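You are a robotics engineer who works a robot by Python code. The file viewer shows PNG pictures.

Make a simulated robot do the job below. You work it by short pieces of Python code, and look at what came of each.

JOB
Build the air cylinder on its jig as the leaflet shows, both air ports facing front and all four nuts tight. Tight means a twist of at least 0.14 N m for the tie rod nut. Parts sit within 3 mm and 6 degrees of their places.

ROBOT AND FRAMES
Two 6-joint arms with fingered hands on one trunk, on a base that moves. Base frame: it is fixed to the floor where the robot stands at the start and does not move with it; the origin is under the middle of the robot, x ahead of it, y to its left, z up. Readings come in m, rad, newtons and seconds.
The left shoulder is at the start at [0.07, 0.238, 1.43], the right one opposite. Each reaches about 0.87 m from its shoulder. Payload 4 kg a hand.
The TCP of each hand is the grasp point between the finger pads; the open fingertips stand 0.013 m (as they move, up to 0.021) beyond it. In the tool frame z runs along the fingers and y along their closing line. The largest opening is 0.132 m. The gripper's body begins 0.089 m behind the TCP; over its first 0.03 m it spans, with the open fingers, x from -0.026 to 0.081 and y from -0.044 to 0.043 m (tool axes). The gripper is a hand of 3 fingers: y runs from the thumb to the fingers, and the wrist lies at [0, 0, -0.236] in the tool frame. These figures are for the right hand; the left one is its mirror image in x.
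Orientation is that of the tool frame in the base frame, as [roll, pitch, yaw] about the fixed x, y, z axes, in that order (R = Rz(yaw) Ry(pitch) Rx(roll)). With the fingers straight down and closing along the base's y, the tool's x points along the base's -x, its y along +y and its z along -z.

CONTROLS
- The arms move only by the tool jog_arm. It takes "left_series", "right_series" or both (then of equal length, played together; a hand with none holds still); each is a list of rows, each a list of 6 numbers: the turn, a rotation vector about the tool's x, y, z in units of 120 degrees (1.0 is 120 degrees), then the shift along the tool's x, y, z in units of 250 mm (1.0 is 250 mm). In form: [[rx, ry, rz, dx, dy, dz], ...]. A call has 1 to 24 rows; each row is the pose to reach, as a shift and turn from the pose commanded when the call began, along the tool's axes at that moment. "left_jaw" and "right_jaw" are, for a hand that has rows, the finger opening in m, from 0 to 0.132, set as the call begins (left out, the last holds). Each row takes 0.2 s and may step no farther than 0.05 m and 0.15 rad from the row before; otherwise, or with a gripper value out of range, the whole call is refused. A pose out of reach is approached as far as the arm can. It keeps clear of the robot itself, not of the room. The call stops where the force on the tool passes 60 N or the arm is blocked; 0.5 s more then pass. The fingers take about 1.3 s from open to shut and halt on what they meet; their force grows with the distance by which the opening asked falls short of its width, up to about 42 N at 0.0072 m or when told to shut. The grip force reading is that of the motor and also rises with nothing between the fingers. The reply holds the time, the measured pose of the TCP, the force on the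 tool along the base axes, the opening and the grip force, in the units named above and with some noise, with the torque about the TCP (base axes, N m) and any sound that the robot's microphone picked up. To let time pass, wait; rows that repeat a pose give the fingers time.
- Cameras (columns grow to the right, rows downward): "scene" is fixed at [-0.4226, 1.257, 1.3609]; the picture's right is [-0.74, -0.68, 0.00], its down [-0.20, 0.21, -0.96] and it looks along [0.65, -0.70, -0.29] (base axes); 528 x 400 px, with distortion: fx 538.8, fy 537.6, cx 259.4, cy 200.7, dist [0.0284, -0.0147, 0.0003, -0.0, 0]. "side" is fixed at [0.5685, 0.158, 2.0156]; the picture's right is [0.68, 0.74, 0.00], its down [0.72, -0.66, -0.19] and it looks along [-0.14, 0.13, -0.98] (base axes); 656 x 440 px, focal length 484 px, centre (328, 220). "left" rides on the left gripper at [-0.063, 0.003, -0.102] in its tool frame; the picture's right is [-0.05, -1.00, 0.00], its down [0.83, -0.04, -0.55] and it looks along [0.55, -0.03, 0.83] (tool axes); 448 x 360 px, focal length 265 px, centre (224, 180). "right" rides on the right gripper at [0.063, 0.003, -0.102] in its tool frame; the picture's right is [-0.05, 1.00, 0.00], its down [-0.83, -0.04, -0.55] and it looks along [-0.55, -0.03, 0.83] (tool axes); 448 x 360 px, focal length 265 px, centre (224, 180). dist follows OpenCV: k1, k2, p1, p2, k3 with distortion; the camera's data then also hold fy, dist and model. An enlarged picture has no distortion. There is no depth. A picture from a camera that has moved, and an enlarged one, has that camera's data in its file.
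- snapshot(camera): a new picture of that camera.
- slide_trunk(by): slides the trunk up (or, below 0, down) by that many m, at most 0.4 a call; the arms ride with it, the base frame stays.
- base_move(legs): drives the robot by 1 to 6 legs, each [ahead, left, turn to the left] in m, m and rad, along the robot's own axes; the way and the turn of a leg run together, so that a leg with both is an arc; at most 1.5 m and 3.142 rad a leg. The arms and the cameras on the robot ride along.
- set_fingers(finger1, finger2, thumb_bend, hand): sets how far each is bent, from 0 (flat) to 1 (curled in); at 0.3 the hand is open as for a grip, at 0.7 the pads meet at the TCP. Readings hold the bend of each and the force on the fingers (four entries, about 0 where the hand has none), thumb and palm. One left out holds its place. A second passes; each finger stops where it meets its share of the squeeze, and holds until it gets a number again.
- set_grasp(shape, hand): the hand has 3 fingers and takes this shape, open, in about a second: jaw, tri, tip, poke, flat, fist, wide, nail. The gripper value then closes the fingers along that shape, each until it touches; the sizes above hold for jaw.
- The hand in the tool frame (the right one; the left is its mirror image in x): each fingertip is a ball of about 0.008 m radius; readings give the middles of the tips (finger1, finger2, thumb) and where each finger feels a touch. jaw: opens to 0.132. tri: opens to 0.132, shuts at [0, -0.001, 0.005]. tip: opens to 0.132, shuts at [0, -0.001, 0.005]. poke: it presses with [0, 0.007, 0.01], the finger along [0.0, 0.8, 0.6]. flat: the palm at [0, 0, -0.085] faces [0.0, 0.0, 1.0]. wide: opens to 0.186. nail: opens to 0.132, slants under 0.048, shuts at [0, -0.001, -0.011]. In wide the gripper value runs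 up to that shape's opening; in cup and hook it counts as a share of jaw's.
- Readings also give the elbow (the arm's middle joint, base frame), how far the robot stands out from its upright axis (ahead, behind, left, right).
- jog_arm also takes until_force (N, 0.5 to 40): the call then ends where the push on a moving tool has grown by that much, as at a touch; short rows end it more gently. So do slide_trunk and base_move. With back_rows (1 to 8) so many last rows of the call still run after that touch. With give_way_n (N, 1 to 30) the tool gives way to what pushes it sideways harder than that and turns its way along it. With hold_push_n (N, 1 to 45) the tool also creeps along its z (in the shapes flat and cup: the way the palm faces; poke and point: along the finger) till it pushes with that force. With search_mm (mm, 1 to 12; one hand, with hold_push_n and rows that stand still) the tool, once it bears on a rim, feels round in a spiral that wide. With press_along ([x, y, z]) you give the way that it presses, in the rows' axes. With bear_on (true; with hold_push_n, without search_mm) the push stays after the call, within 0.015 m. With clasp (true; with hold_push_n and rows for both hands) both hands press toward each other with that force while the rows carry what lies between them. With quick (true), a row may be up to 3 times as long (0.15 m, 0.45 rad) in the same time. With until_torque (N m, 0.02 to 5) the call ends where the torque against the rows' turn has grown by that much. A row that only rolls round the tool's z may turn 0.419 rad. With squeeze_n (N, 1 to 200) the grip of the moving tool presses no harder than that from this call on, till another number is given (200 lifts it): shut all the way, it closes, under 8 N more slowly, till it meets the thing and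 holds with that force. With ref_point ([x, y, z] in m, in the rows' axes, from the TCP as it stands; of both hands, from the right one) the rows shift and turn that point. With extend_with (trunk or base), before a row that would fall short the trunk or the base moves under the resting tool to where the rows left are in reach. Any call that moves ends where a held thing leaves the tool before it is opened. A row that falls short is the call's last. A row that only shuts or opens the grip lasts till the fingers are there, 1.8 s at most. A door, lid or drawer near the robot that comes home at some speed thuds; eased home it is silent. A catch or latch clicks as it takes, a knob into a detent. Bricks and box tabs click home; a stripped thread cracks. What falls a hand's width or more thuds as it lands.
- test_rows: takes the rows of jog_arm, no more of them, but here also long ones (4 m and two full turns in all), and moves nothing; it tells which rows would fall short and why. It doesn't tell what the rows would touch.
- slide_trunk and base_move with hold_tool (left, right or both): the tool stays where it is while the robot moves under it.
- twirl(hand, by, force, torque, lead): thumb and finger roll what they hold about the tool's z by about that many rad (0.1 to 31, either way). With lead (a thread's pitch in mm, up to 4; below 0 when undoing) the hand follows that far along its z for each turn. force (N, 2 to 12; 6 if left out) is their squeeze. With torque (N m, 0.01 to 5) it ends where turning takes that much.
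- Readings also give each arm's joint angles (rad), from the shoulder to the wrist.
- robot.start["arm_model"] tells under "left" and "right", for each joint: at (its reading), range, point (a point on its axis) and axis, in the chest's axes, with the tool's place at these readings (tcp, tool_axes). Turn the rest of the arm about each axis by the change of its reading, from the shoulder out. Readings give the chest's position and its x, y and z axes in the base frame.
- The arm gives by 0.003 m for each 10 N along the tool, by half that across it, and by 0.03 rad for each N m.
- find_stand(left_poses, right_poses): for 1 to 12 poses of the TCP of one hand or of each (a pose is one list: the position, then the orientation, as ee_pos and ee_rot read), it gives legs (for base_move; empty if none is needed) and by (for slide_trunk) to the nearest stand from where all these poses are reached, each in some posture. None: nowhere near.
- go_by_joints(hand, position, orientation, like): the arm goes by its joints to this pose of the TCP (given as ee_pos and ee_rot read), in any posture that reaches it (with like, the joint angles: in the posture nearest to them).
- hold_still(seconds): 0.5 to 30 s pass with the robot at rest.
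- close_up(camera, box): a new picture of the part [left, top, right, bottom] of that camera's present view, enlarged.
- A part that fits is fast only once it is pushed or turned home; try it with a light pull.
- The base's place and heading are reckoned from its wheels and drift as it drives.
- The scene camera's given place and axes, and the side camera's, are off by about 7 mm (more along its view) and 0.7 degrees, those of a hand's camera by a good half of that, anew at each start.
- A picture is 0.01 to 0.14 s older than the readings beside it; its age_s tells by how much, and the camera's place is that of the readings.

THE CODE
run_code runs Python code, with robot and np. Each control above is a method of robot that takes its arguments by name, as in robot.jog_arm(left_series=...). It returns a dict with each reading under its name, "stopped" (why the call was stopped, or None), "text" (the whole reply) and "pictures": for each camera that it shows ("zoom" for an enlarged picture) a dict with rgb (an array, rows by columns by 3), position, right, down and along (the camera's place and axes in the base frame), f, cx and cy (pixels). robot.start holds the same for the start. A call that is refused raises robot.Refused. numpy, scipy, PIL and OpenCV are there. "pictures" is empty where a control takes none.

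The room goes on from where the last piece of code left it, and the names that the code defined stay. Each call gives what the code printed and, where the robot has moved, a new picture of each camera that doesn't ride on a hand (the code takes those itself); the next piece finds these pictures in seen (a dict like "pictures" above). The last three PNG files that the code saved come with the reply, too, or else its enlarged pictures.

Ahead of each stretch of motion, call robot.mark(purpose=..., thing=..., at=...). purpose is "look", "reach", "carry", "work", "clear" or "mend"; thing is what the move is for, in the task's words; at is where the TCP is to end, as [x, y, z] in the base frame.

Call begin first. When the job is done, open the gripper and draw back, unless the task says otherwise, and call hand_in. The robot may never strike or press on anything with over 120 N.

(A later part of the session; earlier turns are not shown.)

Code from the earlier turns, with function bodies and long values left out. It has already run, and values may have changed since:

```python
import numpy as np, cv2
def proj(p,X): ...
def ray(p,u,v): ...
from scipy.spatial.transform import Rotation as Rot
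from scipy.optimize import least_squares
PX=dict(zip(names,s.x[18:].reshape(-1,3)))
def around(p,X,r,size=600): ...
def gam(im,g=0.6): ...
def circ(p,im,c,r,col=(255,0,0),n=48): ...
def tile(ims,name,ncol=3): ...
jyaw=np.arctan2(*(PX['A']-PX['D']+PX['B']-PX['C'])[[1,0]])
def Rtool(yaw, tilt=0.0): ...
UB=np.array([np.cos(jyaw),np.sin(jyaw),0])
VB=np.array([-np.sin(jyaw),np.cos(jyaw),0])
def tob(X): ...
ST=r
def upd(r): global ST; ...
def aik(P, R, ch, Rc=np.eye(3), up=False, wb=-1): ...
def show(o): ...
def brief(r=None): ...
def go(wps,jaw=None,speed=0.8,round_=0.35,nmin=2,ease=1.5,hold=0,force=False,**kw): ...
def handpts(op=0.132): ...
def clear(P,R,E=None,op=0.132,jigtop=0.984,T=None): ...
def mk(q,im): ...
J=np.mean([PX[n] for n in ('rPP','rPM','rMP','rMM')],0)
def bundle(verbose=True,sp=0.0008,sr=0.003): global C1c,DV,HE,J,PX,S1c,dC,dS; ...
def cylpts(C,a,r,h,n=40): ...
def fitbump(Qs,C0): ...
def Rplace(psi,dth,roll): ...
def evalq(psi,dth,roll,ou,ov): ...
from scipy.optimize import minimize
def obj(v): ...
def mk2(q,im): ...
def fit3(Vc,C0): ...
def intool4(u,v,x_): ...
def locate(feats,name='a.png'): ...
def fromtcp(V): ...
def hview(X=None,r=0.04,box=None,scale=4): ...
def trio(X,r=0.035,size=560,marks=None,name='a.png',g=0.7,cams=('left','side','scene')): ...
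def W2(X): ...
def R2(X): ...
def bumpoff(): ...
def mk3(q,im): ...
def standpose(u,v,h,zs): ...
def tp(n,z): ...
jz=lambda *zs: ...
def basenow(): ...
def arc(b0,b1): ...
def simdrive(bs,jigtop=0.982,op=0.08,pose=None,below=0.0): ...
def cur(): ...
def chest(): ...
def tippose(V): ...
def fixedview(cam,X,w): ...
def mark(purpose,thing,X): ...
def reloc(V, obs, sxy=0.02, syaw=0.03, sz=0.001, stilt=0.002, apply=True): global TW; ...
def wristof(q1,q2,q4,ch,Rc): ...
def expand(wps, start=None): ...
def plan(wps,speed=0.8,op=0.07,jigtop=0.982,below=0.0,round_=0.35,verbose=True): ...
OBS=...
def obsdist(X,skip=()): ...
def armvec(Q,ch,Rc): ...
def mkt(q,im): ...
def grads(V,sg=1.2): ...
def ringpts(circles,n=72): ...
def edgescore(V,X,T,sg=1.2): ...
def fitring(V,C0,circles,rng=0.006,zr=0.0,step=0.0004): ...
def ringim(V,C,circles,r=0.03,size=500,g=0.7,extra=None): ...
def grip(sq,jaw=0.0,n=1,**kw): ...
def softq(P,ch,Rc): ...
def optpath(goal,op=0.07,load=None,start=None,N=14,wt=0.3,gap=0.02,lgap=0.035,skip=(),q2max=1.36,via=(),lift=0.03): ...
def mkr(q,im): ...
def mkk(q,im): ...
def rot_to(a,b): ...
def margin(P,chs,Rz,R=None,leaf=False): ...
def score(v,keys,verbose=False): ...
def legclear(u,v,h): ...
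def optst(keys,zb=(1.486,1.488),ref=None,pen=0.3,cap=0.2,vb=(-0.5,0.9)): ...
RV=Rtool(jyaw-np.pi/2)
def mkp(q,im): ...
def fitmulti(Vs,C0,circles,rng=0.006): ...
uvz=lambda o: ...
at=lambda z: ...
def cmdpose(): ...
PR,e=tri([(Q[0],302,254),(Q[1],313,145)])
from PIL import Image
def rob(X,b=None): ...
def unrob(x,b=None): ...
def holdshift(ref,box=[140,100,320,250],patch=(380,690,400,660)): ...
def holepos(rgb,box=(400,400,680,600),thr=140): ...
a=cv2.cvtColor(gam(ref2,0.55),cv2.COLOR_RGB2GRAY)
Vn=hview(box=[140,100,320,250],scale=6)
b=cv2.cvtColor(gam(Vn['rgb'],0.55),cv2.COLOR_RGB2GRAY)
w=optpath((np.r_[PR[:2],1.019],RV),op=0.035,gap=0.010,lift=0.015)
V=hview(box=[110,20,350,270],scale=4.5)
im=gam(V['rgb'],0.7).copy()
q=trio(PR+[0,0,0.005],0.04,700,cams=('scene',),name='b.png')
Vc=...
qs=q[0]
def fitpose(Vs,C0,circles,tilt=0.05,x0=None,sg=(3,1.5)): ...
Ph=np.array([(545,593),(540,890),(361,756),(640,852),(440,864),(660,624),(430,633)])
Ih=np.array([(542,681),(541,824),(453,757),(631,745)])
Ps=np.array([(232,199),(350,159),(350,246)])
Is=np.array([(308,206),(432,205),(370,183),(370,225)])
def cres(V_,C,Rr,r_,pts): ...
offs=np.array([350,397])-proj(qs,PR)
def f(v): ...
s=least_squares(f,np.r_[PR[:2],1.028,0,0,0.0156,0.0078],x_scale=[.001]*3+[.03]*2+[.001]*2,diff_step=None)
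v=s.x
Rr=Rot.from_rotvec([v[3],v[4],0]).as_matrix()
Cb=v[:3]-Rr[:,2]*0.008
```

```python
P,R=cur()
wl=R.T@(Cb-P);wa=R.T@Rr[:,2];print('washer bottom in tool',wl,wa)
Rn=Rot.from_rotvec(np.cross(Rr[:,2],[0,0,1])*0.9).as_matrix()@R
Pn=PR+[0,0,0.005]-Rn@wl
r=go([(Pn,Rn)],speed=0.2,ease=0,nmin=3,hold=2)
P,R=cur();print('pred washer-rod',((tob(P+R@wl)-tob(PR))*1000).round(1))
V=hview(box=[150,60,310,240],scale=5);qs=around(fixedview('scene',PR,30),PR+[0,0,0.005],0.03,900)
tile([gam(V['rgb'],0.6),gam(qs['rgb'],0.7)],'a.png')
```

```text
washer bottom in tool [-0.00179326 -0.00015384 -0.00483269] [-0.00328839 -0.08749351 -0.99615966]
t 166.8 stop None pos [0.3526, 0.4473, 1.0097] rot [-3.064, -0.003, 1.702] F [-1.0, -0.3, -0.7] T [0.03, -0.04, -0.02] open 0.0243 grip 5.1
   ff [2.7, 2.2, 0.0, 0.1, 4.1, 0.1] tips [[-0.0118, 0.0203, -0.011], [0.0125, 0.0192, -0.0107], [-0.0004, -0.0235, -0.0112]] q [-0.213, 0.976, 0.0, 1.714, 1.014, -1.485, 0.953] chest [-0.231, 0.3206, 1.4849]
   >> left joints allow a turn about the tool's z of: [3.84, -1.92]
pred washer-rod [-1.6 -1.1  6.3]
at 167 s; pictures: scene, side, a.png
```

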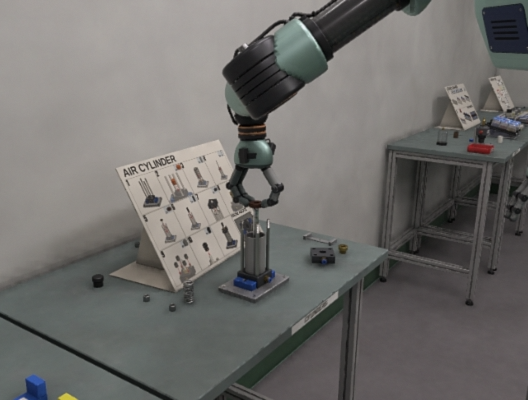

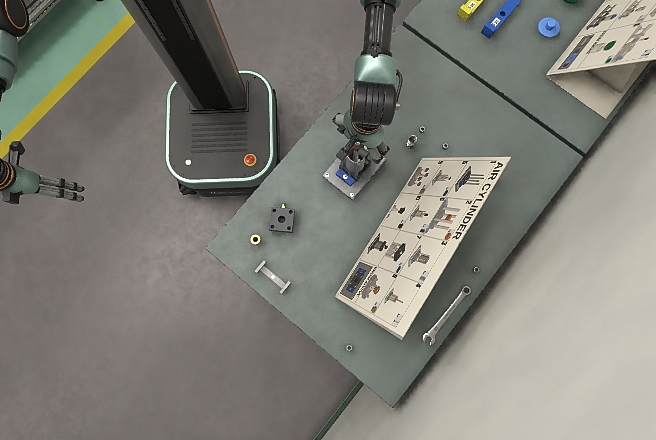

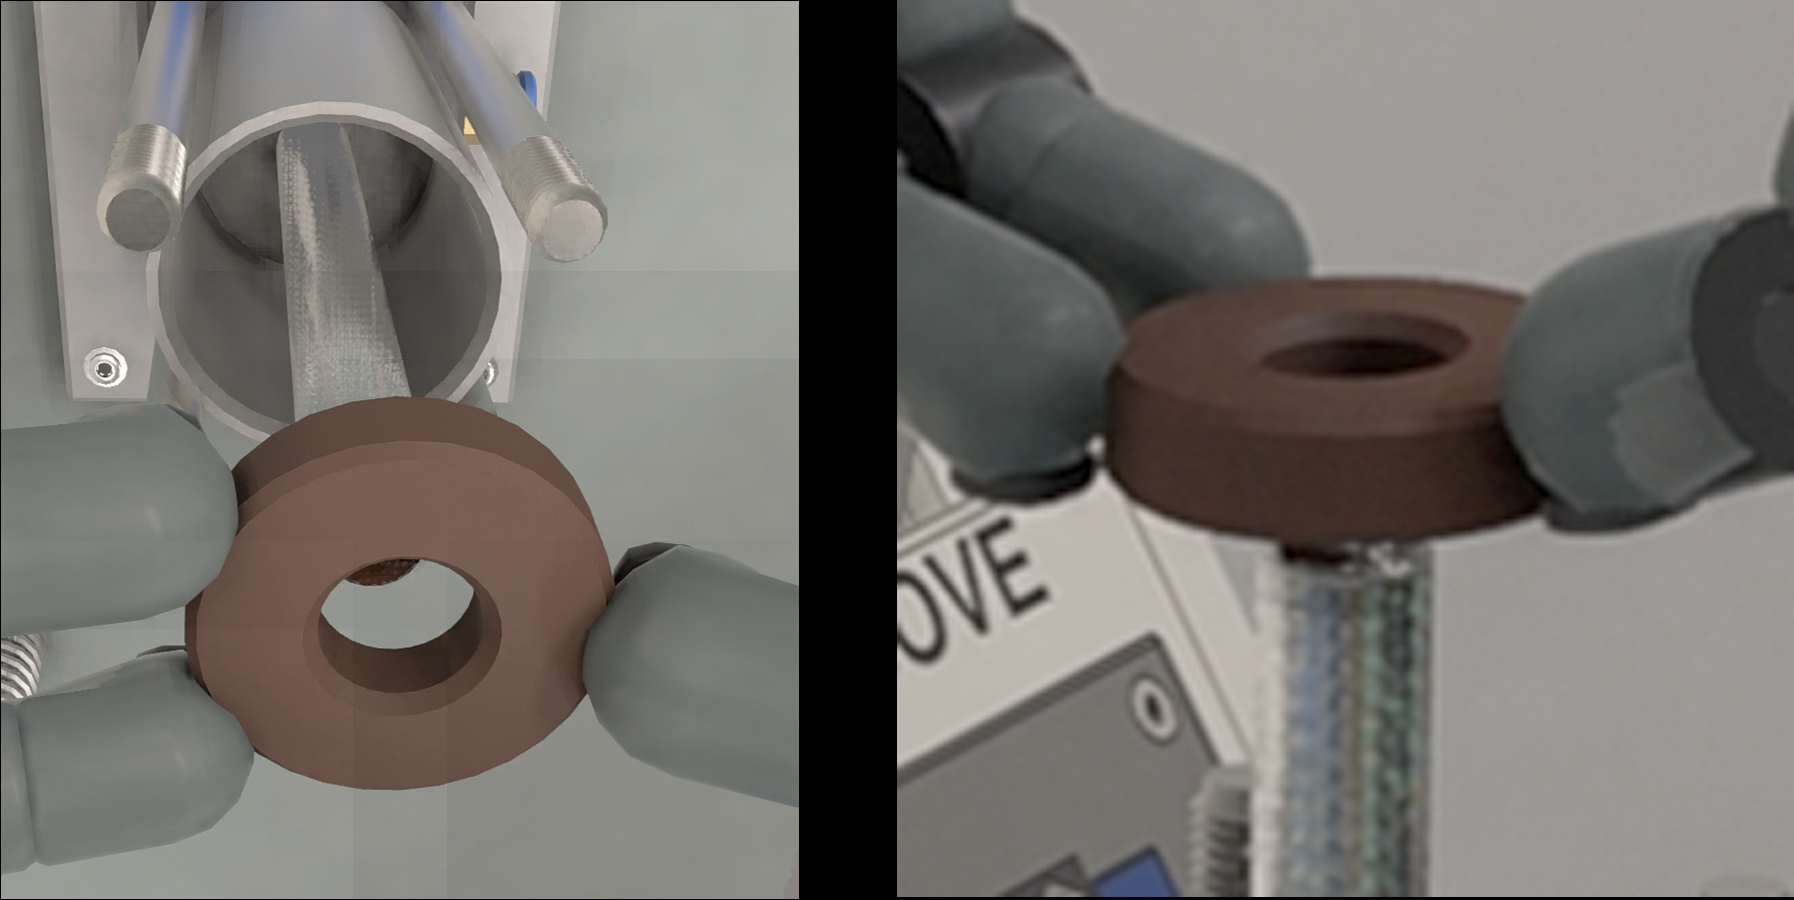

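```python
def lres(V_,C,r_,pts):
    # signed pixel distance of silhouette points from a vertical cylinder about C
    out=[]
    for u_,v_ in pts:
        d=ray(V_,u_,v_);n=np.cross(d,[0,0,1]);n/=np.linalg.norm(n);t=((C-V_['position'])[:2]@d[:2])/(d[:2]@d[:2]);dist=abs((C-V_['position'])@n)
        out.append((dist-r_)*V_['f']/(t*(d@V_['along'])))
    return np.array(out)
o=np.array([897,0])
def f(v):
    Rr=Rot.from_rotvec([v[3],v[4],0]).as_matrix();C=v[:3];T=v[5];Rd=v[6:9];az=Rr[:,2];ro,ri,c=0.0167,v[9],0.0011
    return np.r_[cres(V,C,Rr,ro-c,np.array([(405,460),(400,789),(197,640),(505,760),(290,765),(520,497)])),cres(V,C,Rr,ri+c,np.array([(400,557),(400,716),(304,640),(501,630)])),
      cres(V,C-az*c,Rr,ri,np.array([(400,692)])),cres(V,C-az*(T-c),Rr,ri,np.array([(398,649),(340,634),(455,629)])),cres(V,C-az*(T-c),Rr,ro,np.array([(402,396),(300,420),(500,417)])),
      cres(qs,C,Rr,ro-c,np.array([(1356,279),(1356,418),(1122,348)])-o),cres(qs,C-az*c,Rr,ro,np.array([(1356,437),(1106,370)])-o),cres(qs,C-az*T,Rr,ro-c,np.array([(1356,541),(1250,533)])-o),cres(qs,C,Rr,ri+c,np.array([(1245,345),(1472,345),(1358,312),(1358,378)])-o),
      lres(V,Rd,0.006,[(284,260),(378,260),(293,390),(409,385)]),lres(qs,Rd,0.006,np.array([(1255,620),(1435,620)])-o),cres(V,Rd-[0,0,0.001],np.eye(3),0.006,np.array([(375,586),(345,580),(410,574)])),cres(qs,Rd-[0,0,0.001],np.eye(3),0.006,np.array([(1345,566)])-o)]
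s=least_squares(f,np.r_[PR[:2],1.022,0,0,0.008,PR,0.0066],x_scale=[.001]*3+[.03]*2+[.001]*5);v=s.x
print(v.round(4),f(v).round(1))
Rr=Rot.from_rotvec([v[3],v[4],0]).as_matrix();Cb=v[:3]-Rr[:,2]*v[5];dW=Cb-v[6:9]
print('washer bottom - rodtop (uvz mm)',(np.r_[dW@UB,dW@VB,dW[2]]*1000).round(1),'axis',Rr[:,2]@UB,Rr[:,2]@VB,'rod-PR',v[6:9]-PR)
```

```text
[ 0.3459  0.4397  1.021  -0.0095  0.0207  0.0088  0.3475  0.4387  1.0078  0.0066] [ 4.3  3.4  1.9  4.3 -0.1 -2.6 -0.9  1.5 -4.2  5.4 -3.6  1.8 -0.2  7.5  6.8  3.9  8.3  2.7  4.9  4.5  3.   4.5 -1.  -2.   0.3 -5.5  2.1 -1.3 -4.3  3.6 -4.7  5.3  6.9 -6.3 -1.9 -6.3  0.3 -3.3]
washer bottom - rodtop (uvz mm) [-1.6  1.2  4.4] axis 0.021856403118563114 0.006539283173543539 rod-PR [ 0.00015622 -0.00036151 -0.00039307]
at 167 s; pictures: none, as the robot has not moved
```

```python
P,R=cur();P1=P-np.r_[dW[:2],0.0015]
mark('carry','brown washer',np.r_[P1[:2],0.987])
r=go([(P1,R),(P1-[0,0,0.013],R)],speed=0.04,ease=0,round_=0.01,until_force=2.5)
P2,R2_=cur();print((tob(P2)-tob(P1))*1000,ST.get('left_touch'))
V=hview(box=[150,60,310,240],scale=5);qs=around(fixedview('scene',PR,30),PR+[0,0,0.0],0.03,900)
tile([gam(V['rgb'],0.6),gam(qs['rgb'],0.7)],'a.png')
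```

```text
t 169.0 stop None pos [0.3537, 0.4488, 0.9944] rot [-3.064, -0.003, 1.702] F [0.5, 0.3, 0.1] T [-0.02, 0.01, 0.0] open 0.0255 grip 5.7
   ff [2.9, 1.9, 0.1, 0.1, 4.3, 0.1] tips [[-0.0119, 0.0215, -0.0112], [0.0125, 0.02, -0.0095], [0.0001, -0.0231, -0.0117]] q [-0.194, 0.923, 0.0, 1.676, 0.967, -1.489, 0.918] chest [-0.2311, 0.3207, 1.4849]
   >> left joints allow a turn about the tool's z of: [3.84, -2.094]
[ -0.3322046    2.53528437 -13.8       ] [[-0.0097, 0.0149, -0.0091], [0.0086, 0.0136, -0.01], [-0.0001, -0.017, -0.0108]]
at 169 s; pictures: scene, side, a.png
```

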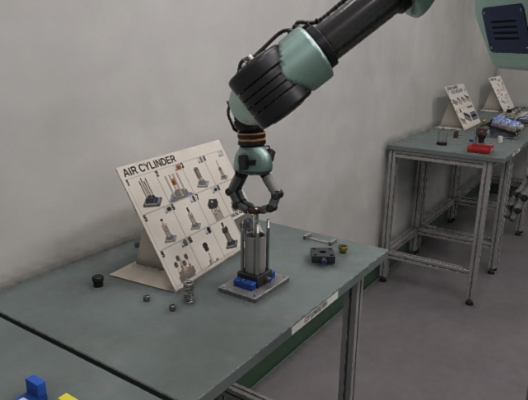

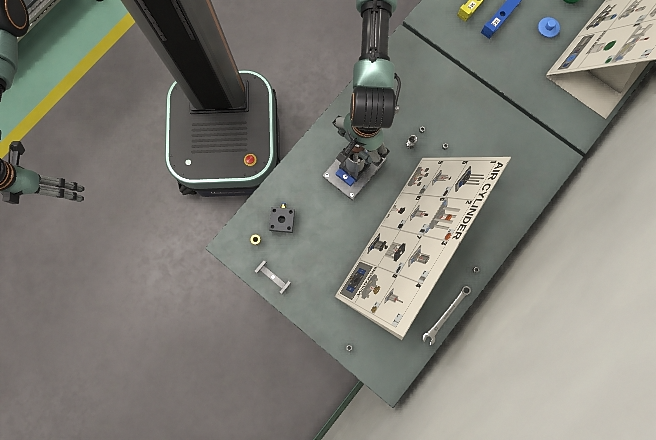

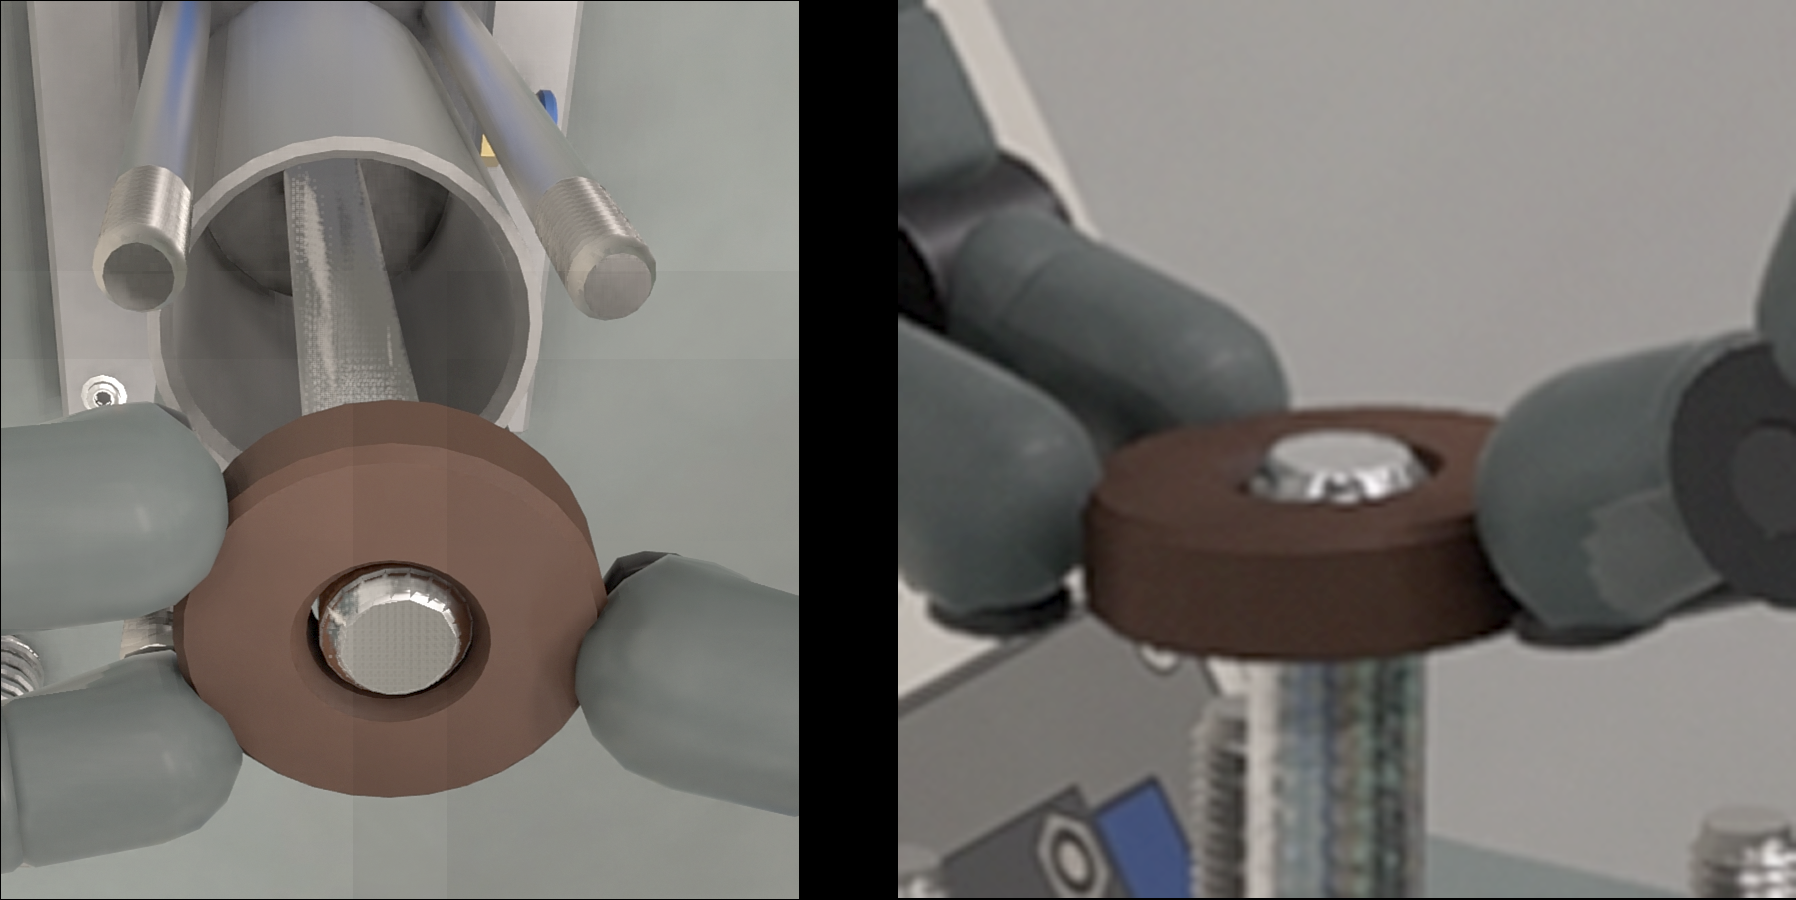

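```python
P,R=cur()
r=go([(P-[0,0,0.007]-0.0015*VB,R)],speed=0.07,ease=0,until_force=2.5)
mark('clear','brown washer',cur()[0])
r=grip(5,jaw=0.042,n=2)
V=hview(box=[120,30,330,240],scale=5);qs=around(fixedview('scene',PR-[0,0,0.04],45),PR-[0,0,0.04],0.07,900)
tile([gam(V['rgb'],0.6),gam(qs['rgb'],0.7)],'a.png')
```

```text
t 170.0 stop None pos [0.355, 0.4477, 0.987] rot [-3.066, -0.003, 1.702] F [0.3, 0.3, 0.7] T [0.01, 0.0, -0.03] open 0.0255 grip 4.6
   ff [3.0, 1.9, 0.0, 0.0, 4.4, 0.1] tips [[-0.0119, 0.0215, -0.0112], [0.0125, 0.02, -0.0095], [0.0001, -0.0231, -0.0117]] q [-0.176, 0.892, 0.0, 1.653, 0.939, -1.494, 0.899] chest [-0.2311, 0.3206, 1.4849]
   >> left joints allow a turn about the tool's z of: [3.84, -2.094]
t 171.6 stop None pos [0.3549, 0.4478, 0.9872] rot [-3.066, -0.003, 1.702] F [-0.3, -1.2, 0.4] T [-0.02, -0.02, -0.03] open 0.0389 grip 0.1
   ff [0.0, 0.1, 0.0, 0.0, 0.1, 0.1] tips [[-0.0123, 0.0286, -0.0116], [0.0118, 0.0287, -0.0103], [-0.0005, -0.0304, -0.012]] q [-0.178, 0.892, 0.0, 1.655, 0.939, -1.494, 0.899] chest [-0.2312, 0.3206, 1.4849]
   >> left joints allow a turn about the tool's z of: [3.84, -2.094]
at 172 s; pictures: scene, side
```

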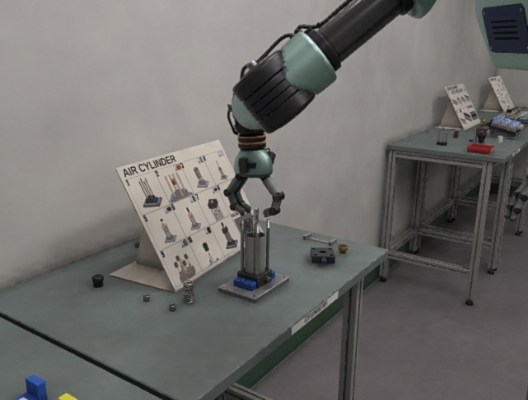

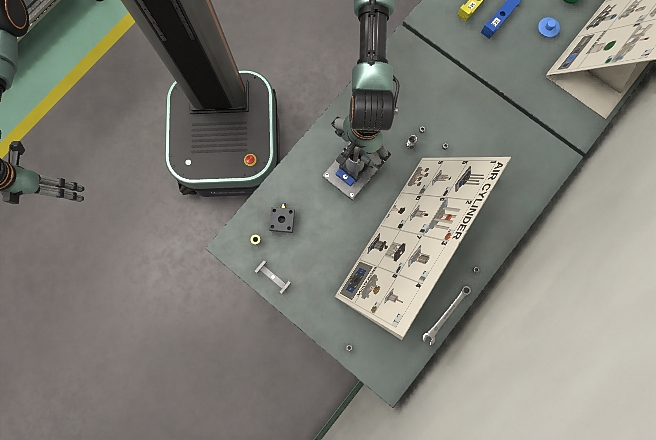

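View a.png

```text
The path a.png is not an absolute path, it should start with `/`. Maybe you meant /a.png?
```

```python
import os;print(os.getcwd())
Vs=fixedview('side',np.r_[J[:2],0.93],22)
tile([gam(V['rgb'],0.5),cv2.resize(gam(Vs['rgb'],0.5),(800,800),interpolation=cv2.INTER_CUBIC)],'c.png')
```

```text
/workdir/runs/start0
at 172 s; pictures: none, as the robot has not moved
```

View /workdir/runs/start0/c.png

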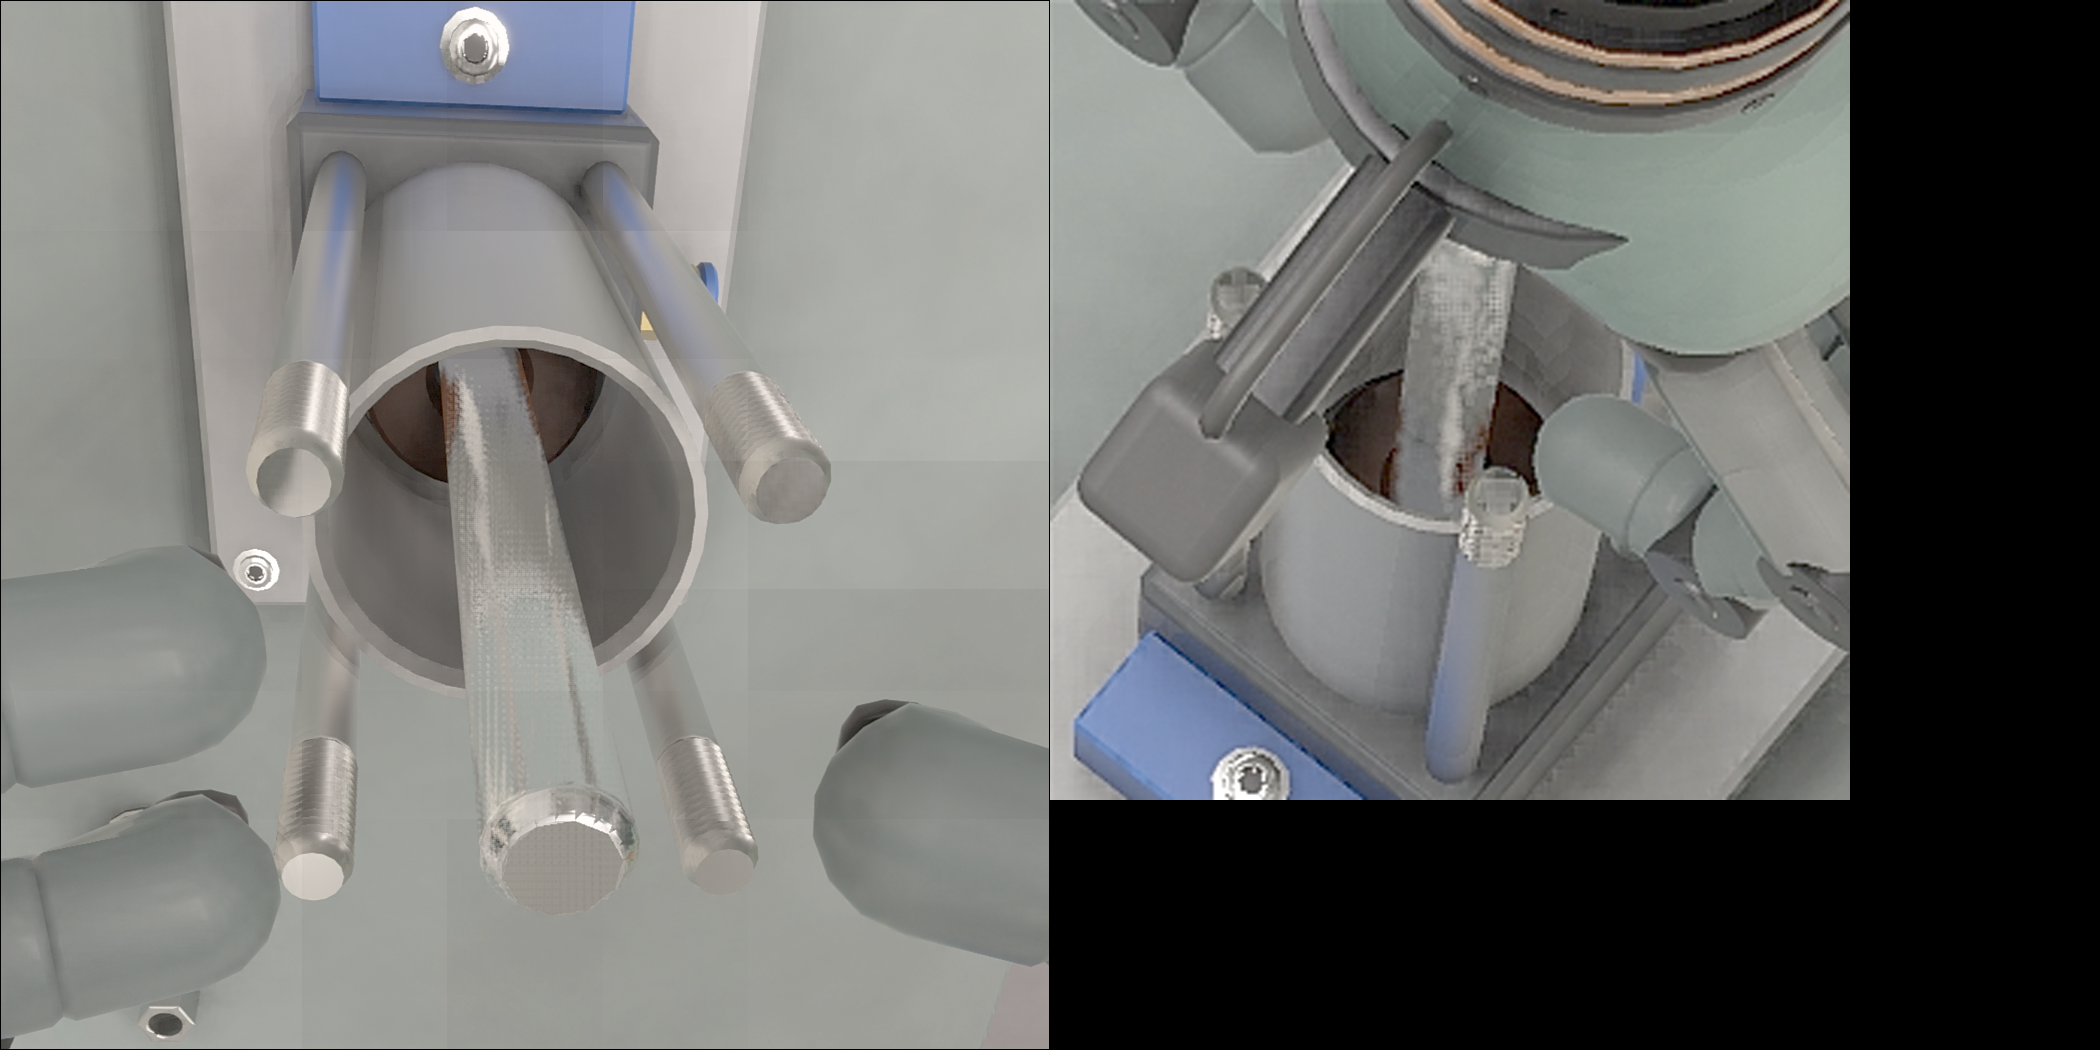

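```python
pts=np.array([(368,410),(405,460),(445,483),(598,400),(570,450)])
s=least_squares(lambda v:np.r_[cres(V,np.r_[J[:2]+v[:2]/1000,v[2]],np.eye(3),0.0169,pts),v[:2]],[0,0,0.89],x_scale=[1,1,0.001]);print(s.x,s.fun.round(1))
print({k:np.round(v,4).tolist() for k,v in PX.items()})
SP=PX['spring'];print(tob(SP))
def mk(q,im): circ(q,im,SP,0.011)
q=trio(SP-[0,0,0.015],0.04,600,cams=('side','scene'),marks=mk)
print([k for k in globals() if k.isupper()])
```

```text
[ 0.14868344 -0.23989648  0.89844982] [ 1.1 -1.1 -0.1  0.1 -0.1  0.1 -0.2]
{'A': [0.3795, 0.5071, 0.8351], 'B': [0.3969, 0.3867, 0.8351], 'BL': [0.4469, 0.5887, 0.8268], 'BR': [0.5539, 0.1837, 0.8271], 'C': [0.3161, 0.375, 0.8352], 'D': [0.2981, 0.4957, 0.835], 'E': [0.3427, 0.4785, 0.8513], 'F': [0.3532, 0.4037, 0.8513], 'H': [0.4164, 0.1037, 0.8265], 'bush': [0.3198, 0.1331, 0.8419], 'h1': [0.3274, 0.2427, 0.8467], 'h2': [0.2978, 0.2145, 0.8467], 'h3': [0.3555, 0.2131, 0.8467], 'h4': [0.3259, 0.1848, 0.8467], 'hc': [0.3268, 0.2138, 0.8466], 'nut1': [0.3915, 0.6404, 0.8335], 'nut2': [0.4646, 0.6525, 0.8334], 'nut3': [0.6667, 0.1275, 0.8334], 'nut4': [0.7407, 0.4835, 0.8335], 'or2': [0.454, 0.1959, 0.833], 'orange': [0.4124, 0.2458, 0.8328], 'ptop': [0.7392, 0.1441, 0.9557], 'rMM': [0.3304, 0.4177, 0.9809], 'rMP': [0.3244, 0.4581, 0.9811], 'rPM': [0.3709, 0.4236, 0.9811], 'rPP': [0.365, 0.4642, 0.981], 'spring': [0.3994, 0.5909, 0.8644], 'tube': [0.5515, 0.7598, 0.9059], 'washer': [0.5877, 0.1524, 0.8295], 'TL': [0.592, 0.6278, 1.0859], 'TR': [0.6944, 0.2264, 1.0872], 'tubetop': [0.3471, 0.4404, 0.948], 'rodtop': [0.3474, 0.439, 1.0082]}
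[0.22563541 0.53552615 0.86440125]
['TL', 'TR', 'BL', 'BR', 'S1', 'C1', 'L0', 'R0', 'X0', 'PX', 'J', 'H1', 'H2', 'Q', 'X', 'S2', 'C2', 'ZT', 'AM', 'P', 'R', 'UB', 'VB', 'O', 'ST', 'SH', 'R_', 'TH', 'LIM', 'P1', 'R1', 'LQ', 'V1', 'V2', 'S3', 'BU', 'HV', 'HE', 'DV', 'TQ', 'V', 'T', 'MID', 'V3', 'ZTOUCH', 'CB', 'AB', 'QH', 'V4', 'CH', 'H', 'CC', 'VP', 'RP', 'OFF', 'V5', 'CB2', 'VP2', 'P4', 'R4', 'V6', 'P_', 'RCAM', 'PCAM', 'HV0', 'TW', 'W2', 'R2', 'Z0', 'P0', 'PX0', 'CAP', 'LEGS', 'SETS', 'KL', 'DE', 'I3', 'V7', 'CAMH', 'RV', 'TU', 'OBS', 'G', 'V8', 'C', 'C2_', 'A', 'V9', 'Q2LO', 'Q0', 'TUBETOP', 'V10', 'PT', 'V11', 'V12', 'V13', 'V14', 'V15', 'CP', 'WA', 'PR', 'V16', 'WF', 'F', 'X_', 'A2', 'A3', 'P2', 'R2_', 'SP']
at 172 s; pictures: a.png
```

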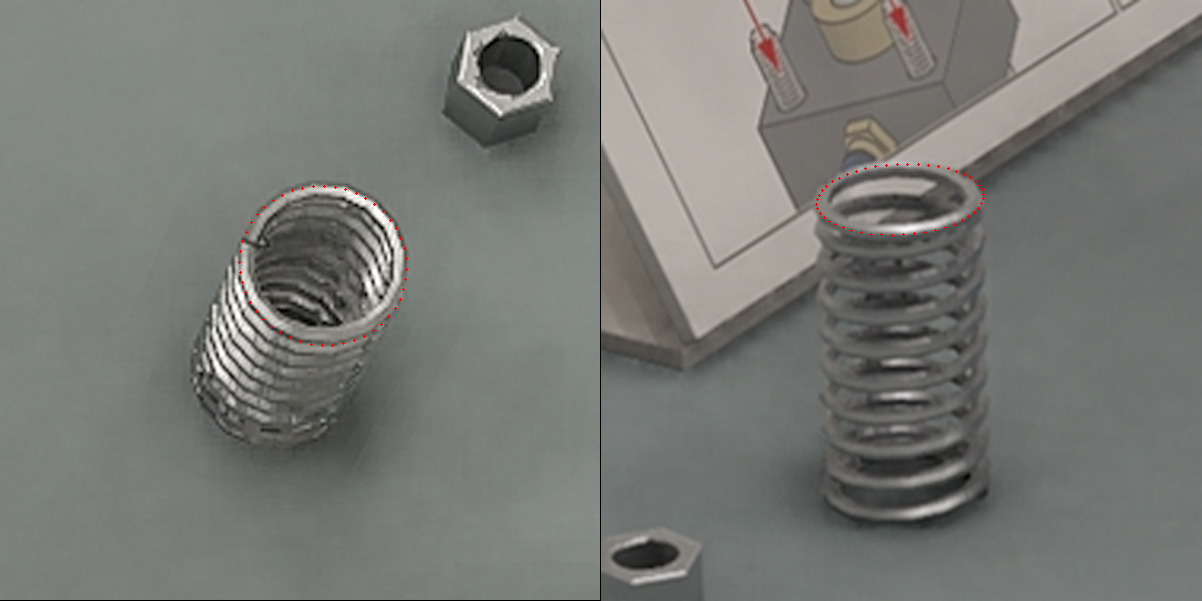

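```python
handpts_jaw=handpts
def handpts(op=0.132):
    if ST.get('left_shape')!='nail' or op>0.05: return handpts_jaw(op)
    y=op/2+0.009;pts=[]
    for sx,sy in ((0.012,1),(-0.012,1),(0,-1)):
        pts+=[[sx,sy*y,-0.011,0.009],[sx,sy*(y+0.011),-0.016,0.009],[sx,sy*(y+0.022),-0.021,0.010],[sx,sy*(y+0.028),-0.035,0.010],[sx,sy*(y+0.033),-0.05,0.011],[sx,sy*(y+0.02),-0.075,0.011]]
    return np.r_[np.array(pts),handpts_jaw(op)[-7:]]
print({k:(tob(np.r_[c,0])[:2].round(3).tolist(),r_,t) for k,(c,r_,t) in OBS.items()})
RF=Rtool(jyaw-np.pi)
RS=Rtool(jyaw-np.radians(165))
Ph=np.r_[SP[:2],0.878]
print(show(aik(Ph,RS,*chest())),show(aik(Ph-[0,0,0.035],RS,*chest())),clear(Ph-[0,0,0.035],RS,op=0.04))
P,R=cur()
w=optpath((Ph,RS),op=0.04,gap=0.015,lgap=0.025,start=(P+[0,0,0.03],RV))
```

```text
{'rods': ([0.153, 0.394], 0.033, 0.982), 'base': ([0.153, 0.394], 0.082, 0.866), 'spring': ([0.226, 0.536], 0.012, 0.866), 'head': ([0.101, 0.172], 0.042, 0.847), 'bush': ([0.083, 0.093], 0.013, 0.842), 'nut1': ([0.225, 0.586], 0.008, 0.834), 'nut2': ([0.299, 0.587], 0.008, 0.834), 'nut3': ([0.425, 0.039], 0.008, 0.834), 'nut4': ([0.549, 0.381], 0.008, 0.834), 'cap': ([0.436, 0.602], 0.014, 0.847), 'piston': ([0.153, 0.394], 0.008, 1.007)}
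(array([-0.11,  0.85,  0.  ,  0.99,  0.99, -1.1 , -0.95]), array([0.13, 0.63, 1.27]), array([0.4 , 0.59, 1.11])) (array([ 0.01,  0.76,  0.  ,  0.79,  0.92, -1.04, -1.07]), array([0.13, 0.59, 1.25]), array([0.4 , 0.59, 1.08])) [0.03002714 0.06556949 0.32936459 0.02283443]
opt: leaf 0.048 obs [0.021 0.015 0.015 0.018 0.015 0.016 0.021 0.028 0.034 0.032 0.035 0.037 0.04  0.036 0.026 0.02 ] q2max 1.04 q6max 1.43 tiltmax 1.0
  uvz [[0.153, 0.393, 1.017], [0.164, 0.414, 1.004], [0.176, 0.434, 0.989], [0.188, 0.453, 0.971], [0.198, 0.472, 0.951], [0.207, 0.491, 0.93], [0.215, 0.509, 0.909], [0.222, 0.527, 0.888]]
at 172 s; pictures: none, as the robot has not moved
```

```python
P,R=cur();S_=(P+[0,0,0.026],RV)
w=[S_]+optpath((Ph,RS),op=0.04,gap=0.015,lgap=0.025,start=S_)
mark('reach','spring',np.r_[SP[:2],0.843])
r=go(w,speed=0.8,hold=2)
V=hview(SP-[0,0,0.015],0.04)
Cs,sc=fitring(V,SP,[(0.011,0.0),(0.0088,0.0)],rng=0.005);P,R=cur();print(Cs-SP,sc,'in tool',R.T@(Cs-P))
Image.fromarray(ringim(V,Cs,[(0.011,0.0),(0.011,-0.042)],r=0.045,size=800)).save('a.png')
```

```text
opt: leaf 0.048 obs [0.018 0.015 0.016 0.018 0.015 0.015 0.019 0.026 0.034 0.035 0.037 0.039 0.041 0.037 0.027 0.02 ] q2max 1.05 q6max 1.43 tiltmax 1.0
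  uvz [[0.153, 0.393, 1.013], [0.162, 0.414, 1.004], [0.174, 0.434, 0.991], [0.185, 0.453, 0.974], [0.196, 0.472, 0.954], [0.205, 0.49, 0.933], [0.214, 0.509, 0.911], [0.222, 0.527, 0.889]]
t 175.3 stop None pos [0.4073, 0.5962, 0.8778] rot [3.139, 0.001, 0.396] F [-0.1, 0.3, -0.3] T [0.01, 0.04, -0.02] open 0.0389 grip 0.1
   ff [0.0, 0.0, 0.0, 0.0, 0.0, 0.1] tips [[-0.0123, 0.0286, -0.0116], [0.0118, 0.0287, -0.0103], [-0.0005, -0.0304, -0.012]] q [-0.124, 0.853, 0.0, 1.005, 0.998, -1.098, -0.937] chest [-0.2309, 0.3209, 1.4849]
   >> left joints allow a turn about the tool's z of: [1.92, -3.84]
[-0.0004228  0.0006012  0.       ] 0.5975191642987819 in tool [ 0.00099868 -0.00249975  0.01339133]
at 175 s; pictures: scene, side, a.png
```

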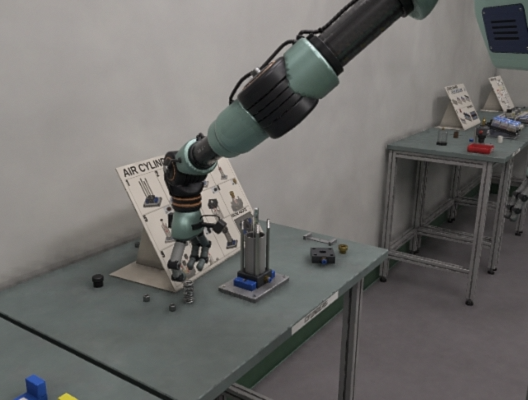

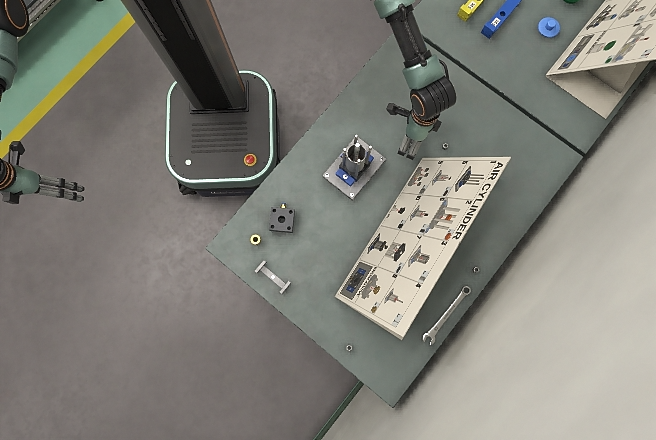

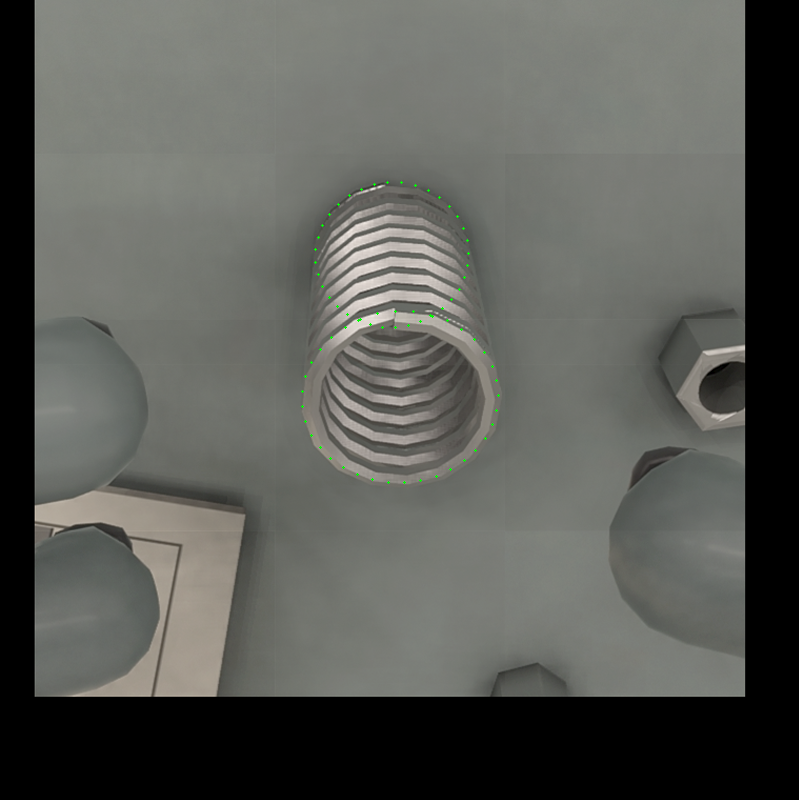

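```python
Pg=np.r_[Cs[:2],0.843]-RS@[0,0.0012,0]
r=go([(Pg,RS)],speed=0.25,ease=1,hold=1,until_force=3)
P,R=cur()
V=hview(Cs-[0,0,0.01],0.04)
C_,sc=fitring(V,Cs,[(0.011,0.0),(0.0088,0.0)],rng=0.004);print(C_-Cs,sc,'in tool',R.T@(C_-P))
Image.fromarray(ringim(V,C_,[(0.011,0.0),(0.011,-0.042)],r=0.04,size=800)).save('a.png')
```

```text
t 177.7 stop None pos [0.4088, 0.6011, 0.8429] rot [3.139, 0.001, 0.396] F [-0.5, 0.0, 0.1] T [0.01, -0.04, 0.01] open 0.0389 grip 0.1
   ff [0.0, 0.0, 0.0, 0.0, 0.0, 0.0] tips [[-0.0123, 0.0286, -0.0116], [0.0118, 0.0287, -0.0103], [-0.0005, -0.0304, -0.012]] q [0.005, 0.768, 0.0, 0.787, 0.939, -1.04, -1.073] chest [-0.2311, 0.3209, 1.4849]
   >> left joints allow a turn about the tool's z of: [1.92, -4.014]
[-0.00026432  0.00024759  0.        ] 0.5238364855000702 in tool [-0.00245616  0.00120145 -0.02149576]
at 178 s; pictures: scene, side, a.png
```

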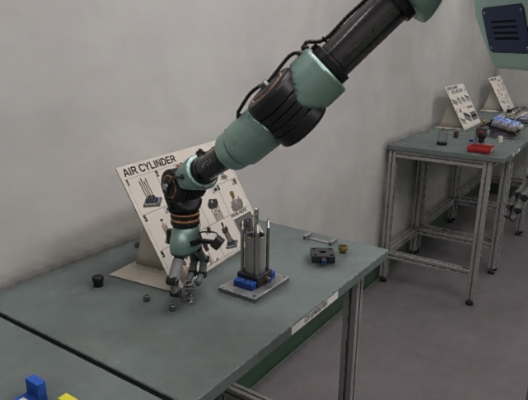

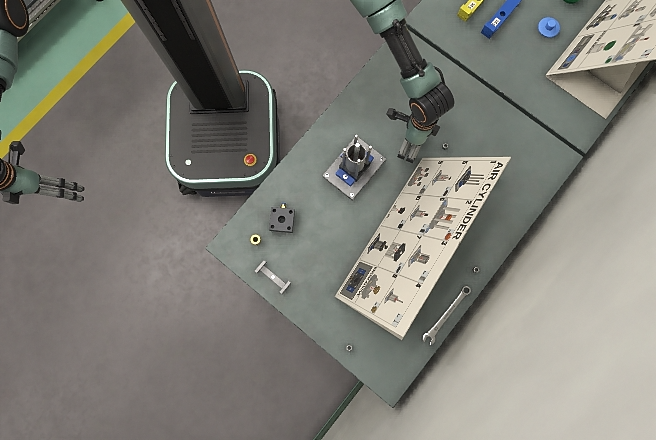

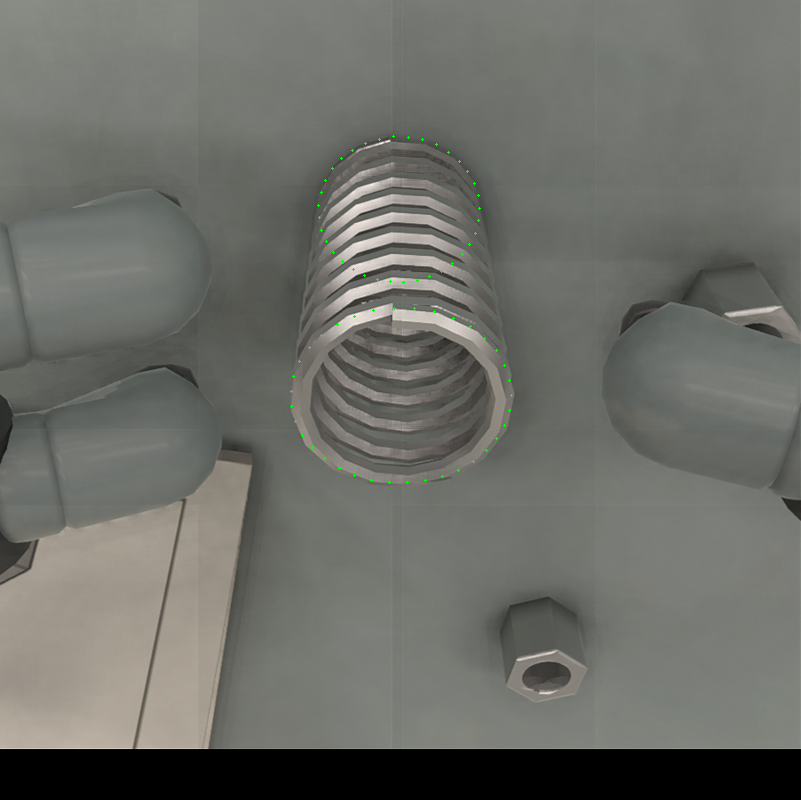

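```python
r=upd(robot.jog_arm(left_series=[[0,0,0,-0.0022/0.25,0,0]]*6,left_jaw=0.0,squeeze_n=7));brief();print(ST.get('left_touch'))
P,R=cur()
V=hview(Cs-[0,0,0.01],0.04)
C_,sc=fitring(V,Cs,[(0.011,0.0),(0.0088,0.0)],rng=0.004);print(C_-Cs,sc,'in tool',R.T@(C_-P))
Image.fromarray(ringim(V,C_,[(0.011,0.0),(0.011,-0.042)],r=0.04,size=800)).save('a.png')
```

```text
t 179.4 stop None pos [0.406, 0.6003, 0.844] rot [3.139, 0.001, 0.396] F [0.4, 0.5, -0.1] T [0.0, -0.03, -0.01] open 0.0145 grip 5.0
   ff [1.1, 2.4, 0.0, 0.0, 3.0, 0.0] tips [[-0.0117, 0.0131, -0.0108], [0.0123, 0.0136, -0.011], [-0.0001, -0.0194, -0.0124]] q [-0.017, 0.771, 0.0, 0.815, 0.942, -1.042, -1.054] chest [-0.231, 0.3209, 1.4849]
   >> left joints allow a turn about the tool's z of: [1.92, -4.014]
[[-0.0081, 0.0084, -0.0092], [0.0069, 0.0094, -0.0073], [0.0002, -0.011, -0.0116]]
[-0.00207008  0.00159692  0.        ] 0.5172972142532637 in tool [-0.00069446 -0.00040921 -0.02040169]
at 179 s; pictures: scene, side, a.png
```

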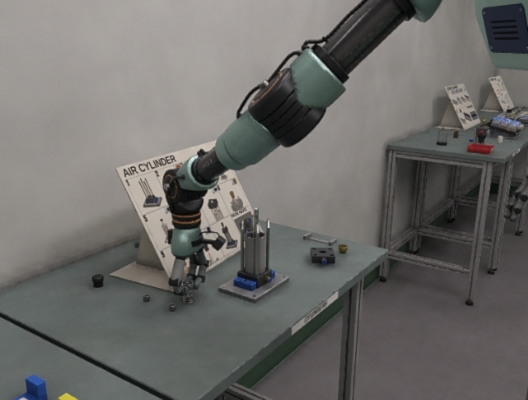

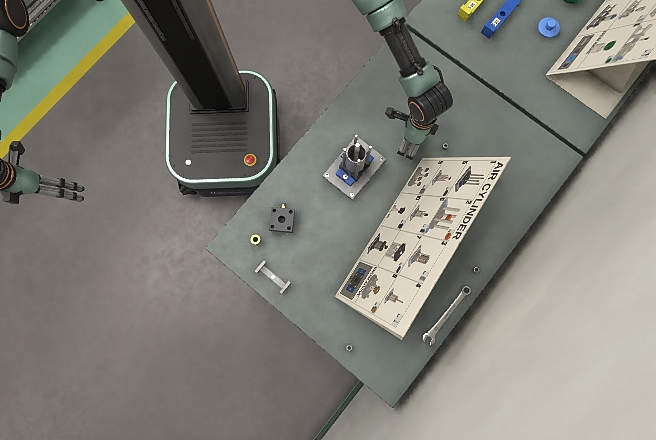

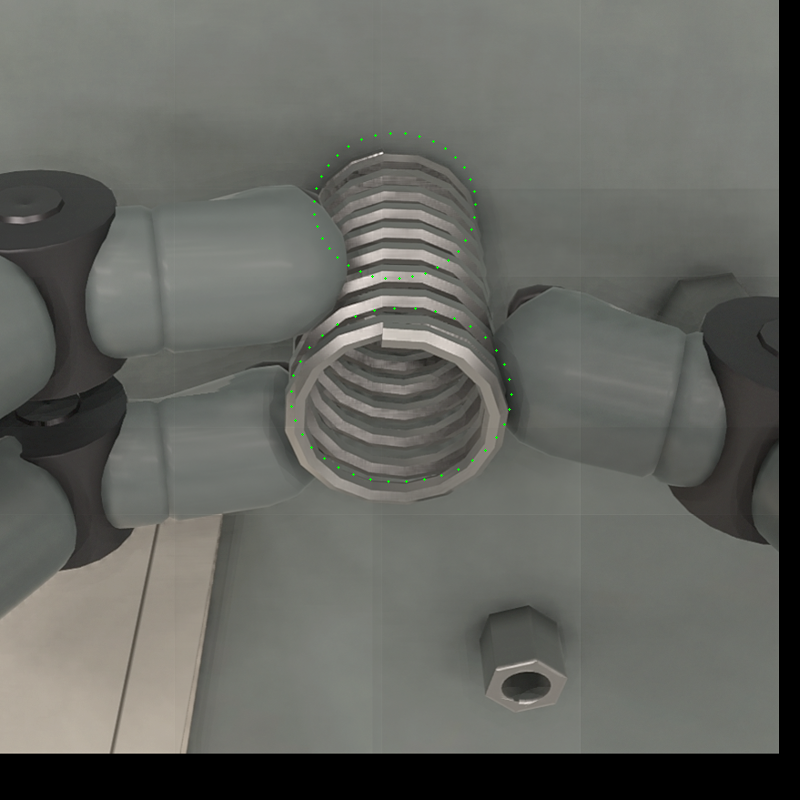

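```python
OBS.pop('spring',None)
load=np.array([[0,0,z,0.012] for z in (-0.015,0,0.011)])
P,R=cur();S_=(P+[0,0,0.03],RS)
Ph=np.r_[PR[:2],1.041]
w=[S_]+optpath((Ph,RS),op=0.02,load=load,gap=0.018,lgap=0.025,start=S_)
mark('carry','spring',np.r_[PR[:2],0.987])
r=go(w,speed=0.6,ease=2,hold=2);print(ST.get('left_touch'))
V=hview(box=[150,60,310,240],scale=5);qs=around(fixedview('scene',PR+[0,0,0.02],34),PR+[0,0,0.02],0.045,900)
tile([gam(V['rgb'],0.6),gam(qs['rgb'],0.7)],'a.png')
```

```text
opt: leaf 0.048 obs [0.029 0.046 0.053 0.045 0.038 0.032 0.026 0.028 0.031 0.028 0.03  0.028 0.024 0.021 0.018 0.011] q2max 1.17 q6max 1.42 tiltmax 2.0
  uvz [[0.224, 0.538, 0.874], [0.222, 0.515, 0.909], [0.217, 0.493, 0.943], [0.211, 0.471, 0.976], [0.202, 0.451, 1.006], [0.191, 0.431, 1.031], [0.178, 0.414, 1.046], [0.162, 0.399, 1.047]]
t 182.3 stop None pos [0.3551, 0.4459, 1.0385] rot [-3.136, 0.001, 0.397] F [-0.2, 1.1, -1.1] T [0.02, 0.04, 0.04] open 0.0129 grip 5.3
   ff [2.8, 3.8, 0.1, 0.0, 5.6, 0.0] tips [[-0.0117, 0.0131, -0.0108], [0.012, 0.014, -0.0103], [-0.0005, -0.0174, -0.012]] q [-0.281, 1.105, 0.0, 1.836, 1.052, -1.422, -0.227] chest [-0.231, 0.3207, 1.4849]
   >> left joints allow a turn about the tool's z of: [2.793, -3.142]
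[[-0.0071, 0.0081, -0.007], [0.007, 0.0098, -0.0074], [0.0002, -0.0104, -0.0114]]
at 182 s; pictures: scene, side, a.png
```

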